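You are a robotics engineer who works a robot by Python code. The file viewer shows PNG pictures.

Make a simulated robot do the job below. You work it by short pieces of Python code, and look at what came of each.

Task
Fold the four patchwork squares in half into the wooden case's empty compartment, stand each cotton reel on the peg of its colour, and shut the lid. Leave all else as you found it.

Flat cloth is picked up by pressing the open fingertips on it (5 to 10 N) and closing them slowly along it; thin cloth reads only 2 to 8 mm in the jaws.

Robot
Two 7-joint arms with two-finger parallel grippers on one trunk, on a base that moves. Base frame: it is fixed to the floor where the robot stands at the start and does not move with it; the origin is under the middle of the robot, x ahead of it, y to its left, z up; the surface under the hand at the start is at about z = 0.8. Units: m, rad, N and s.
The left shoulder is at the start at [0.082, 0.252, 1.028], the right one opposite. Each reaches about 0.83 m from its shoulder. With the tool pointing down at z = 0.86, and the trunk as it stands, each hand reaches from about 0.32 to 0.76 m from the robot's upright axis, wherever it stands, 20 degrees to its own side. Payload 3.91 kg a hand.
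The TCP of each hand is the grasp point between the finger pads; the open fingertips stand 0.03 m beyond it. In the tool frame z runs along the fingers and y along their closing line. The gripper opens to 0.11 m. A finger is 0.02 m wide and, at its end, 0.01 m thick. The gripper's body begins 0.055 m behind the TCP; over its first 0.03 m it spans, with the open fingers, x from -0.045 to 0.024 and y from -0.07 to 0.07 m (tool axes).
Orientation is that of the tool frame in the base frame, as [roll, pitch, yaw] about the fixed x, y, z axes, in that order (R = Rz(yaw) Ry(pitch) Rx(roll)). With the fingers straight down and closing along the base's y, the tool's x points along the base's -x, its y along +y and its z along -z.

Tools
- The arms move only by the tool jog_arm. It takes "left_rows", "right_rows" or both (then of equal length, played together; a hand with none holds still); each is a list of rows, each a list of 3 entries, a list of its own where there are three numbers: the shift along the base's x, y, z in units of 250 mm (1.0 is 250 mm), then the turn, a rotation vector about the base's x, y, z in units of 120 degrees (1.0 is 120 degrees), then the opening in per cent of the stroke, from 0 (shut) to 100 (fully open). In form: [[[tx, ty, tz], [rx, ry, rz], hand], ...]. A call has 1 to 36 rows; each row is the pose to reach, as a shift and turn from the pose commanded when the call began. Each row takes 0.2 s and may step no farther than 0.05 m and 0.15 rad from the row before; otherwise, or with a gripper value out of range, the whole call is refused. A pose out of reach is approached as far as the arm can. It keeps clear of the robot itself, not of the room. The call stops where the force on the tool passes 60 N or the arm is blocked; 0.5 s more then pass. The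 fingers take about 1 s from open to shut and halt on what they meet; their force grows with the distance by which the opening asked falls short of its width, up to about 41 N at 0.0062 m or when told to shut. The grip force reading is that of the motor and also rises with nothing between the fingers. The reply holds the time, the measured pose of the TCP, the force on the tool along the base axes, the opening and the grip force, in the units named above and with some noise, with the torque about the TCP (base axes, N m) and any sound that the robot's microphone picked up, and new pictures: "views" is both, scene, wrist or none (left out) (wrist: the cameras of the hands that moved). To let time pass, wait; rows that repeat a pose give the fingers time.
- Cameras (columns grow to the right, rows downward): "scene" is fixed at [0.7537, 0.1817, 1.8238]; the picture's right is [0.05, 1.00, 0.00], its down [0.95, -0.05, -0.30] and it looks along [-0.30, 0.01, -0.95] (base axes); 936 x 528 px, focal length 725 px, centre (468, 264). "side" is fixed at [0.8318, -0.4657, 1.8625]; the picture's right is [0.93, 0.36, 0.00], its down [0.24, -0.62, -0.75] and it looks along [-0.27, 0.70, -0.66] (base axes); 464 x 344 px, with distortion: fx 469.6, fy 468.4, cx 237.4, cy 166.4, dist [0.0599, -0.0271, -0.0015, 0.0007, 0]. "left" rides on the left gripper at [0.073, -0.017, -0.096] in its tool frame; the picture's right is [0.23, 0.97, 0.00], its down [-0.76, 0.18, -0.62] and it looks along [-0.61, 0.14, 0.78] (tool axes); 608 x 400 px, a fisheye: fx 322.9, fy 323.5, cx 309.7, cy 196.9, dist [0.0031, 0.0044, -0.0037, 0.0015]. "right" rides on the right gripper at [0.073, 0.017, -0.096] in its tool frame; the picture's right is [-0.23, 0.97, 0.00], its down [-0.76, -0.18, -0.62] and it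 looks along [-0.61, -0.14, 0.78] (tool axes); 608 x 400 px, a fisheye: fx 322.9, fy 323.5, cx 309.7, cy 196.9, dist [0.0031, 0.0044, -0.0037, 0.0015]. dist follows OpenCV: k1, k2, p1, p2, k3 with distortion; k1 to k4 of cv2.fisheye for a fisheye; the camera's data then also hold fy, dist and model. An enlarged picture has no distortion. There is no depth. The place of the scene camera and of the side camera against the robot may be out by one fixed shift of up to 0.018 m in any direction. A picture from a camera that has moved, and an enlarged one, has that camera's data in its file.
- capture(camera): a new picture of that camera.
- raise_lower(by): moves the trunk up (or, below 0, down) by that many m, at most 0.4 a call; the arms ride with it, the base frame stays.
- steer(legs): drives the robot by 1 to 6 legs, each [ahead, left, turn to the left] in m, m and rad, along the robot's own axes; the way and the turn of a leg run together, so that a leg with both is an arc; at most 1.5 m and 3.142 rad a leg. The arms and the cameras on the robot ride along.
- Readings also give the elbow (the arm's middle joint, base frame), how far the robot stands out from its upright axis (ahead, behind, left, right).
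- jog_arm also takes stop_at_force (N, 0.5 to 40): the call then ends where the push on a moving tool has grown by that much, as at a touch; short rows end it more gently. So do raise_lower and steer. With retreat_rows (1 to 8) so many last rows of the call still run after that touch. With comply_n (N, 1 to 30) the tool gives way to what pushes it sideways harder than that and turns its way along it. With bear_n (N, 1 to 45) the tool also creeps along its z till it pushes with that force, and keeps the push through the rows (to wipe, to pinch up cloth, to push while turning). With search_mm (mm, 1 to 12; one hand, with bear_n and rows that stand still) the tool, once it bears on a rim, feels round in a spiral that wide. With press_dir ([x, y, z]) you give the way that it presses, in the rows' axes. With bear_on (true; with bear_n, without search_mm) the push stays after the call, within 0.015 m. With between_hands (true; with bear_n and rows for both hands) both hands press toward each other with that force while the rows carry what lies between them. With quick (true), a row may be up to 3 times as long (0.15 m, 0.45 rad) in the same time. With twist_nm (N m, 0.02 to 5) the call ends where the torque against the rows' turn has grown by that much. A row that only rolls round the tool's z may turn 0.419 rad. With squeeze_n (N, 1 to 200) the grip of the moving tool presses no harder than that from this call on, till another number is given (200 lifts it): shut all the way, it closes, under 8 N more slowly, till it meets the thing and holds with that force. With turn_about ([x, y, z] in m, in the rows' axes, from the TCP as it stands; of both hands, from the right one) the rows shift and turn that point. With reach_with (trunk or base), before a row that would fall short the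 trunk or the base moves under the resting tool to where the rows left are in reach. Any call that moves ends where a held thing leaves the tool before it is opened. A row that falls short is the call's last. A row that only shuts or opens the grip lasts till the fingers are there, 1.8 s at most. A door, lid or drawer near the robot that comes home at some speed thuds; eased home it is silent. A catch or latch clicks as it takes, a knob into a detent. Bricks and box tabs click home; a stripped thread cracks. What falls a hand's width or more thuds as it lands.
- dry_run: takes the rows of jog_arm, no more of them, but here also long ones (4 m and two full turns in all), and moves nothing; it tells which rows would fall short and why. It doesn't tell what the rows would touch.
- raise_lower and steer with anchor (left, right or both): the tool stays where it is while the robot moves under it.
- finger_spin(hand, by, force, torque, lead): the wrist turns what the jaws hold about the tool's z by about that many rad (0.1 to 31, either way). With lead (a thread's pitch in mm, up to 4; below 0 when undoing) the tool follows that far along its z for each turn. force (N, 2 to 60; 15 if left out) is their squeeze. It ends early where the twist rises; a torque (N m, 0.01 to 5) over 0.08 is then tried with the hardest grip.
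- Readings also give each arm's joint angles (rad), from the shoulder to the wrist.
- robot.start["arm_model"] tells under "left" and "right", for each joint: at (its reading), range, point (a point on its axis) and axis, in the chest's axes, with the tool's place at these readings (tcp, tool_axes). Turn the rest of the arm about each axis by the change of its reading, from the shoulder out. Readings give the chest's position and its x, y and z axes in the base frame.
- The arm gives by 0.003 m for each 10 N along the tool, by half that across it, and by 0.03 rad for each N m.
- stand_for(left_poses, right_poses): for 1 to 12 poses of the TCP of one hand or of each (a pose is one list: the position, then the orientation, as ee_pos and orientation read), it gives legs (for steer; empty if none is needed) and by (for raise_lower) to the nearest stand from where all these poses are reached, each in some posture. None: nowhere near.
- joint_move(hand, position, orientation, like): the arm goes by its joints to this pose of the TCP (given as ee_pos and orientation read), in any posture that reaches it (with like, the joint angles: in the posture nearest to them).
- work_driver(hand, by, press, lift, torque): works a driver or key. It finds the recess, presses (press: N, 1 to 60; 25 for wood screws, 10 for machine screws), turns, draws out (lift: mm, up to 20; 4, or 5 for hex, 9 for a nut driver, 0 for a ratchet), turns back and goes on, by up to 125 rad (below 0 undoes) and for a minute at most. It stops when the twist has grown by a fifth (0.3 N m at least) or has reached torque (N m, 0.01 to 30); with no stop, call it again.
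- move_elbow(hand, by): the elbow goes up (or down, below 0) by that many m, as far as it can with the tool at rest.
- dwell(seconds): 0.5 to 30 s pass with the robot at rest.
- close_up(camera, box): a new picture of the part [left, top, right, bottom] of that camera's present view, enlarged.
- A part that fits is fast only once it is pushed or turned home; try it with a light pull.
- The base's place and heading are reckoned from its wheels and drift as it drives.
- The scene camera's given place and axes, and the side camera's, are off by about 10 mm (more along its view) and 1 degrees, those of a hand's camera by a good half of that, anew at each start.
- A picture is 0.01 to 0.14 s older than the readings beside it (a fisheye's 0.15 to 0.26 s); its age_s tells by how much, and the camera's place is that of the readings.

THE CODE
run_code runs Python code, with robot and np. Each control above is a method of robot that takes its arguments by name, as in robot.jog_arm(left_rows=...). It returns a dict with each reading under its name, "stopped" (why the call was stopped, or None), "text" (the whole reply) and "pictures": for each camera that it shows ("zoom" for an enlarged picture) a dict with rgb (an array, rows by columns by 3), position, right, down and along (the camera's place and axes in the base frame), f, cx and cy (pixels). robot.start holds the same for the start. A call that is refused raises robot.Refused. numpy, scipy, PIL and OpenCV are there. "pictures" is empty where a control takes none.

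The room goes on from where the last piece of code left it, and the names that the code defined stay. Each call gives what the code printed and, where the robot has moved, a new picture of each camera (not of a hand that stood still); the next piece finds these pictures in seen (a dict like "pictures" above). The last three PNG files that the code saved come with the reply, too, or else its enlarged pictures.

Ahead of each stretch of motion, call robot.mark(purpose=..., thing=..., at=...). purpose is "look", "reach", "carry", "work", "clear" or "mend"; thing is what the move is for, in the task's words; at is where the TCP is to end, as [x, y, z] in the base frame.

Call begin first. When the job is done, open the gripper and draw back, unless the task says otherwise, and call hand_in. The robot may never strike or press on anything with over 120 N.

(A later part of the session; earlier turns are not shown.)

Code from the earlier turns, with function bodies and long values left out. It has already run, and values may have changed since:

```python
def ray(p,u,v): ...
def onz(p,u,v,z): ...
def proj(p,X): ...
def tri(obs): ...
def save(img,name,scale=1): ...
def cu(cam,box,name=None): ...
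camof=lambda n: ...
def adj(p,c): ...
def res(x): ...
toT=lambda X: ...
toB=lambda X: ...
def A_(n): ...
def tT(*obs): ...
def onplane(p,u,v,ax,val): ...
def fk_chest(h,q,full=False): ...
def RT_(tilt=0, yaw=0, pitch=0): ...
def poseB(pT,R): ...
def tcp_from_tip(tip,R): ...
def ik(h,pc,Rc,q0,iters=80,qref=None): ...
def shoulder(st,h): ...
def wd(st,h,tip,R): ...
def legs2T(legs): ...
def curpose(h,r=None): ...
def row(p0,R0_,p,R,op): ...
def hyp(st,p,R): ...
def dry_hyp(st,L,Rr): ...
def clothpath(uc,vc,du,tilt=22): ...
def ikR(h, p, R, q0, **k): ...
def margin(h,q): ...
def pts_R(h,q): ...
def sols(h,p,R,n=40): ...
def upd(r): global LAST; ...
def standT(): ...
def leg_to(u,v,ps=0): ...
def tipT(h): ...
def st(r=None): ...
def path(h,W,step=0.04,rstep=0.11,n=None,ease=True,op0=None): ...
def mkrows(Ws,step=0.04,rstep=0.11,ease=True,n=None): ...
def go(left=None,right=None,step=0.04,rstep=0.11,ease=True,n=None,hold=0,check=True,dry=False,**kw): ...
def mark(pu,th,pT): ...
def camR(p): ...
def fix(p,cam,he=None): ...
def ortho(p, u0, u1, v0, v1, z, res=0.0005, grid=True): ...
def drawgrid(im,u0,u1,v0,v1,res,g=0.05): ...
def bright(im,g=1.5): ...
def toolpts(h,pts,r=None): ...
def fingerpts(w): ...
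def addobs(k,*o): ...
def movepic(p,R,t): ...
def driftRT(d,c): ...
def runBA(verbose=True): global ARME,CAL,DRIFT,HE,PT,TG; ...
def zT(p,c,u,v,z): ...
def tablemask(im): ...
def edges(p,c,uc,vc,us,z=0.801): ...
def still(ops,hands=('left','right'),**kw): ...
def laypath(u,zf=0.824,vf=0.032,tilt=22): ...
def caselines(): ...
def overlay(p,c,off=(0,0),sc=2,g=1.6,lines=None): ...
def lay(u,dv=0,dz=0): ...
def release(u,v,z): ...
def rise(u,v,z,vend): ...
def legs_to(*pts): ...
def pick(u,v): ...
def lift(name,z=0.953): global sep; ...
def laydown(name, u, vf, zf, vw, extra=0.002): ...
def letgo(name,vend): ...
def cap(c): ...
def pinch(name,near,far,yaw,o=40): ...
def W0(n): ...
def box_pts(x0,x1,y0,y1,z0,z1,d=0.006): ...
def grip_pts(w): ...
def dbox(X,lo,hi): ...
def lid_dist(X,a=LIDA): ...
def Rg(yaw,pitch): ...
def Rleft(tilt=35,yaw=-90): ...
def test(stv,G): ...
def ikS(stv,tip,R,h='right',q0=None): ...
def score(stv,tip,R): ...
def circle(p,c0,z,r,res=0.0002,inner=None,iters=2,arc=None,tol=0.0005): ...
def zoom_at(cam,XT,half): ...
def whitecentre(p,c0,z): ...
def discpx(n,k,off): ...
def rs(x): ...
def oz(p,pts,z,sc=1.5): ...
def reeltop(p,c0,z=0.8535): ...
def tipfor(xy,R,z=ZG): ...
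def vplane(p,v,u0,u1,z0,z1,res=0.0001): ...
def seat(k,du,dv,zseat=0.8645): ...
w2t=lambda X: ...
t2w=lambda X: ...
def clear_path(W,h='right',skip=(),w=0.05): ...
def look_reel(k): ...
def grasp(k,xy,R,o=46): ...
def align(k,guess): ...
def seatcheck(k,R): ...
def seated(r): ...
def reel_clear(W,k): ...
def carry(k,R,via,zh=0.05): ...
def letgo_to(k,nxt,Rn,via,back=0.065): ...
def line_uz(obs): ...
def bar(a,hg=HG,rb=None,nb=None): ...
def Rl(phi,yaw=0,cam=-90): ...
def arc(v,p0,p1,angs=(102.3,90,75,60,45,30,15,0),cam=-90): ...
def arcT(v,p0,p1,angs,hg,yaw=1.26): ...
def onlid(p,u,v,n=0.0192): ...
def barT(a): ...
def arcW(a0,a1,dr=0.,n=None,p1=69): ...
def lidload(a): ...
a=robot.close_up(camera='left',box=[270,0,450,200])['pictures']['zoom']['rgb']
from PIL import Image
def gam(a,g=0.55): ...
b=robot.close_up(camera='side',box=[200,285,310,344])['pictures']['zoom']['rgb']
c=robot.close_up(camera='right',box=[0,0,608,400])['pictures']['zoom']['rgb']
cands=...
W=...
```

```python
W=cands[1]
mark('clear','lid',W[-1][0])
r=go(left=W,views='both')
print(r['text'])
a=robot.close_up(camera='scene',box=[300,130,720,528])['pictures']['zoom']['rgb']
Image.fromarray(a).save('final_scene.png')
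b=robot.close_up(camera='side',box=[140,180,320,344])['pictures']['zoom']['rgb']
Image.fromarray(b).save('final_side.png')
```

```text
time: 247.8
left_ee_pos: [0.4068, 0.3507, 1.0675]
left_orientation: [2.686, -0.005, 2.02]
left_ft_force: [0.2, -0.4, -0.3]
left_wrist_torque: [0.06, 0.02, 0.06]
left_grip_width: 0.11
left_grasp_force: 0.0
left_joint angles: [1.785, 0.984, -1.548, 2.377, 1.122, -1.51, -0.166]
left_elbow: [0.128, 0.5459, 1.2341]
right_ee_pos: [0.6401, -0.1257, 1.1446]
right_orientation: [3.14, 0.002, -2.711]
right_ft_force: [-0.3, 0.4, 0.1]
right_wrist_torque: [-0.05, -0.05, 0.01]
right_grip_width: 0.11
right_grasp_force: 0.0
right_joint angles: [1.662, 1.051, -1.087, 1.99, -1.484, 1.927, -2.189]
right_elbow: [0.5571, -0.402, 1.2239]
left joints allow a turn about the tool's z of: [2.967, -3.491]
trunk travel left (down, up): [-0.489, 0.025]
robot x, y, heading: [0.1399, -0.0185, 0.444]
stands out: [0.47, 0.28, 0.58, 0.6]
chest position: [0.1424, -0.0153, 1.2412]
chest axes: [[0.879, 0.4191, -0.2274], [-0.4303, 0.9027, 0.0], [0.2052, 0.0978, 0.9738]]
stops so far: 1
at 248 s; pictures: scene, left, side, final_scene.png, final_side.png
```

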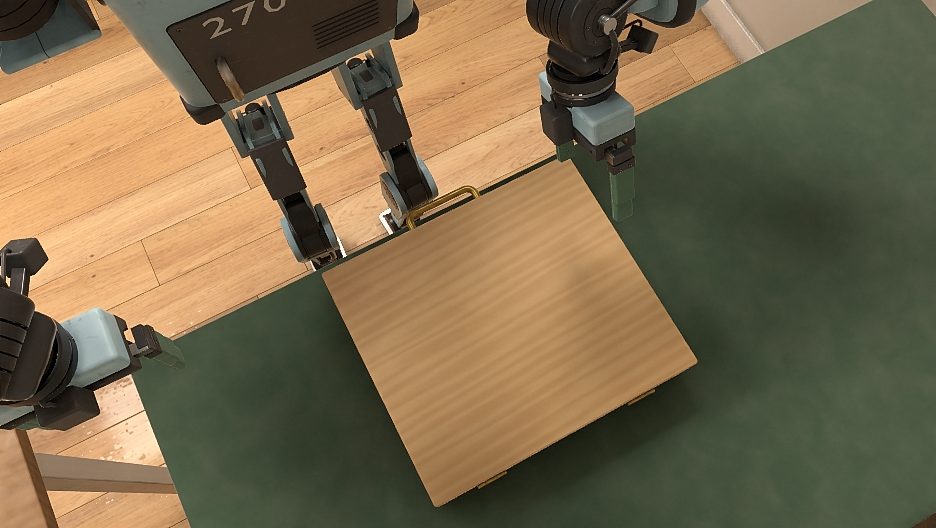

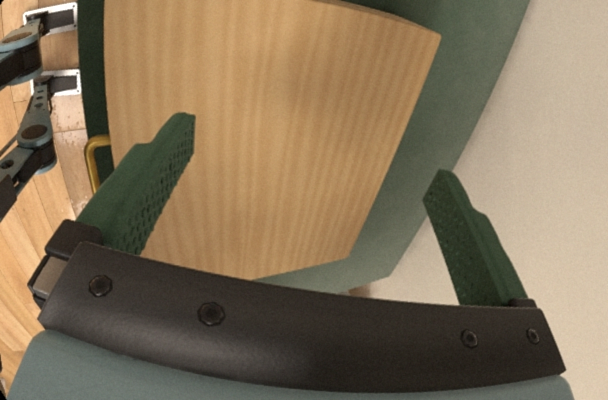

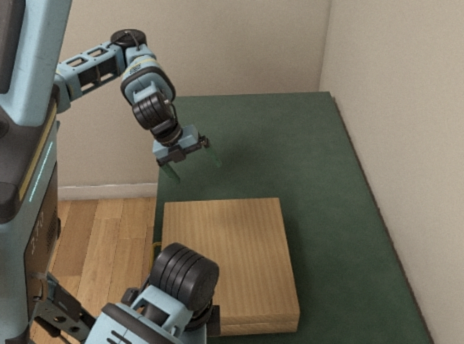

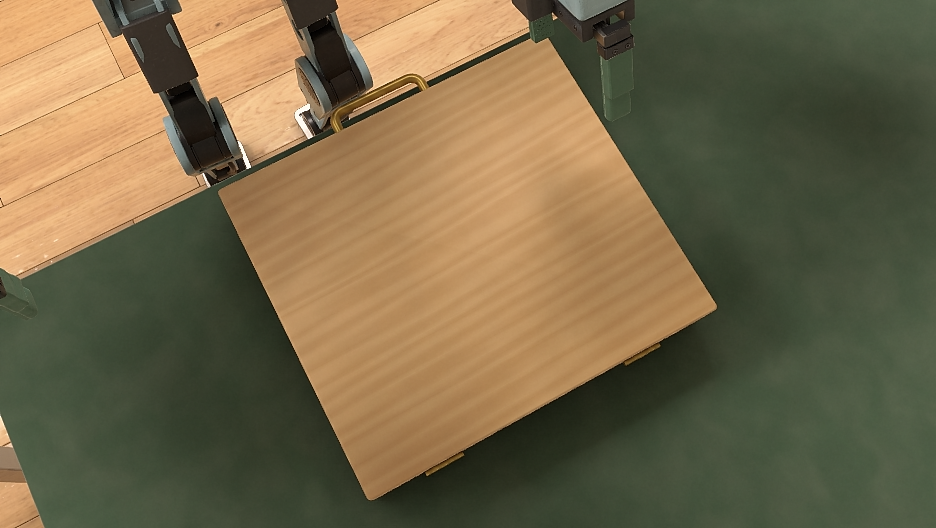

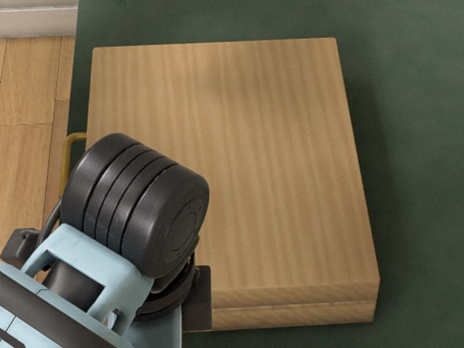

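Request:
hand_in()

```text
Handed in.
```

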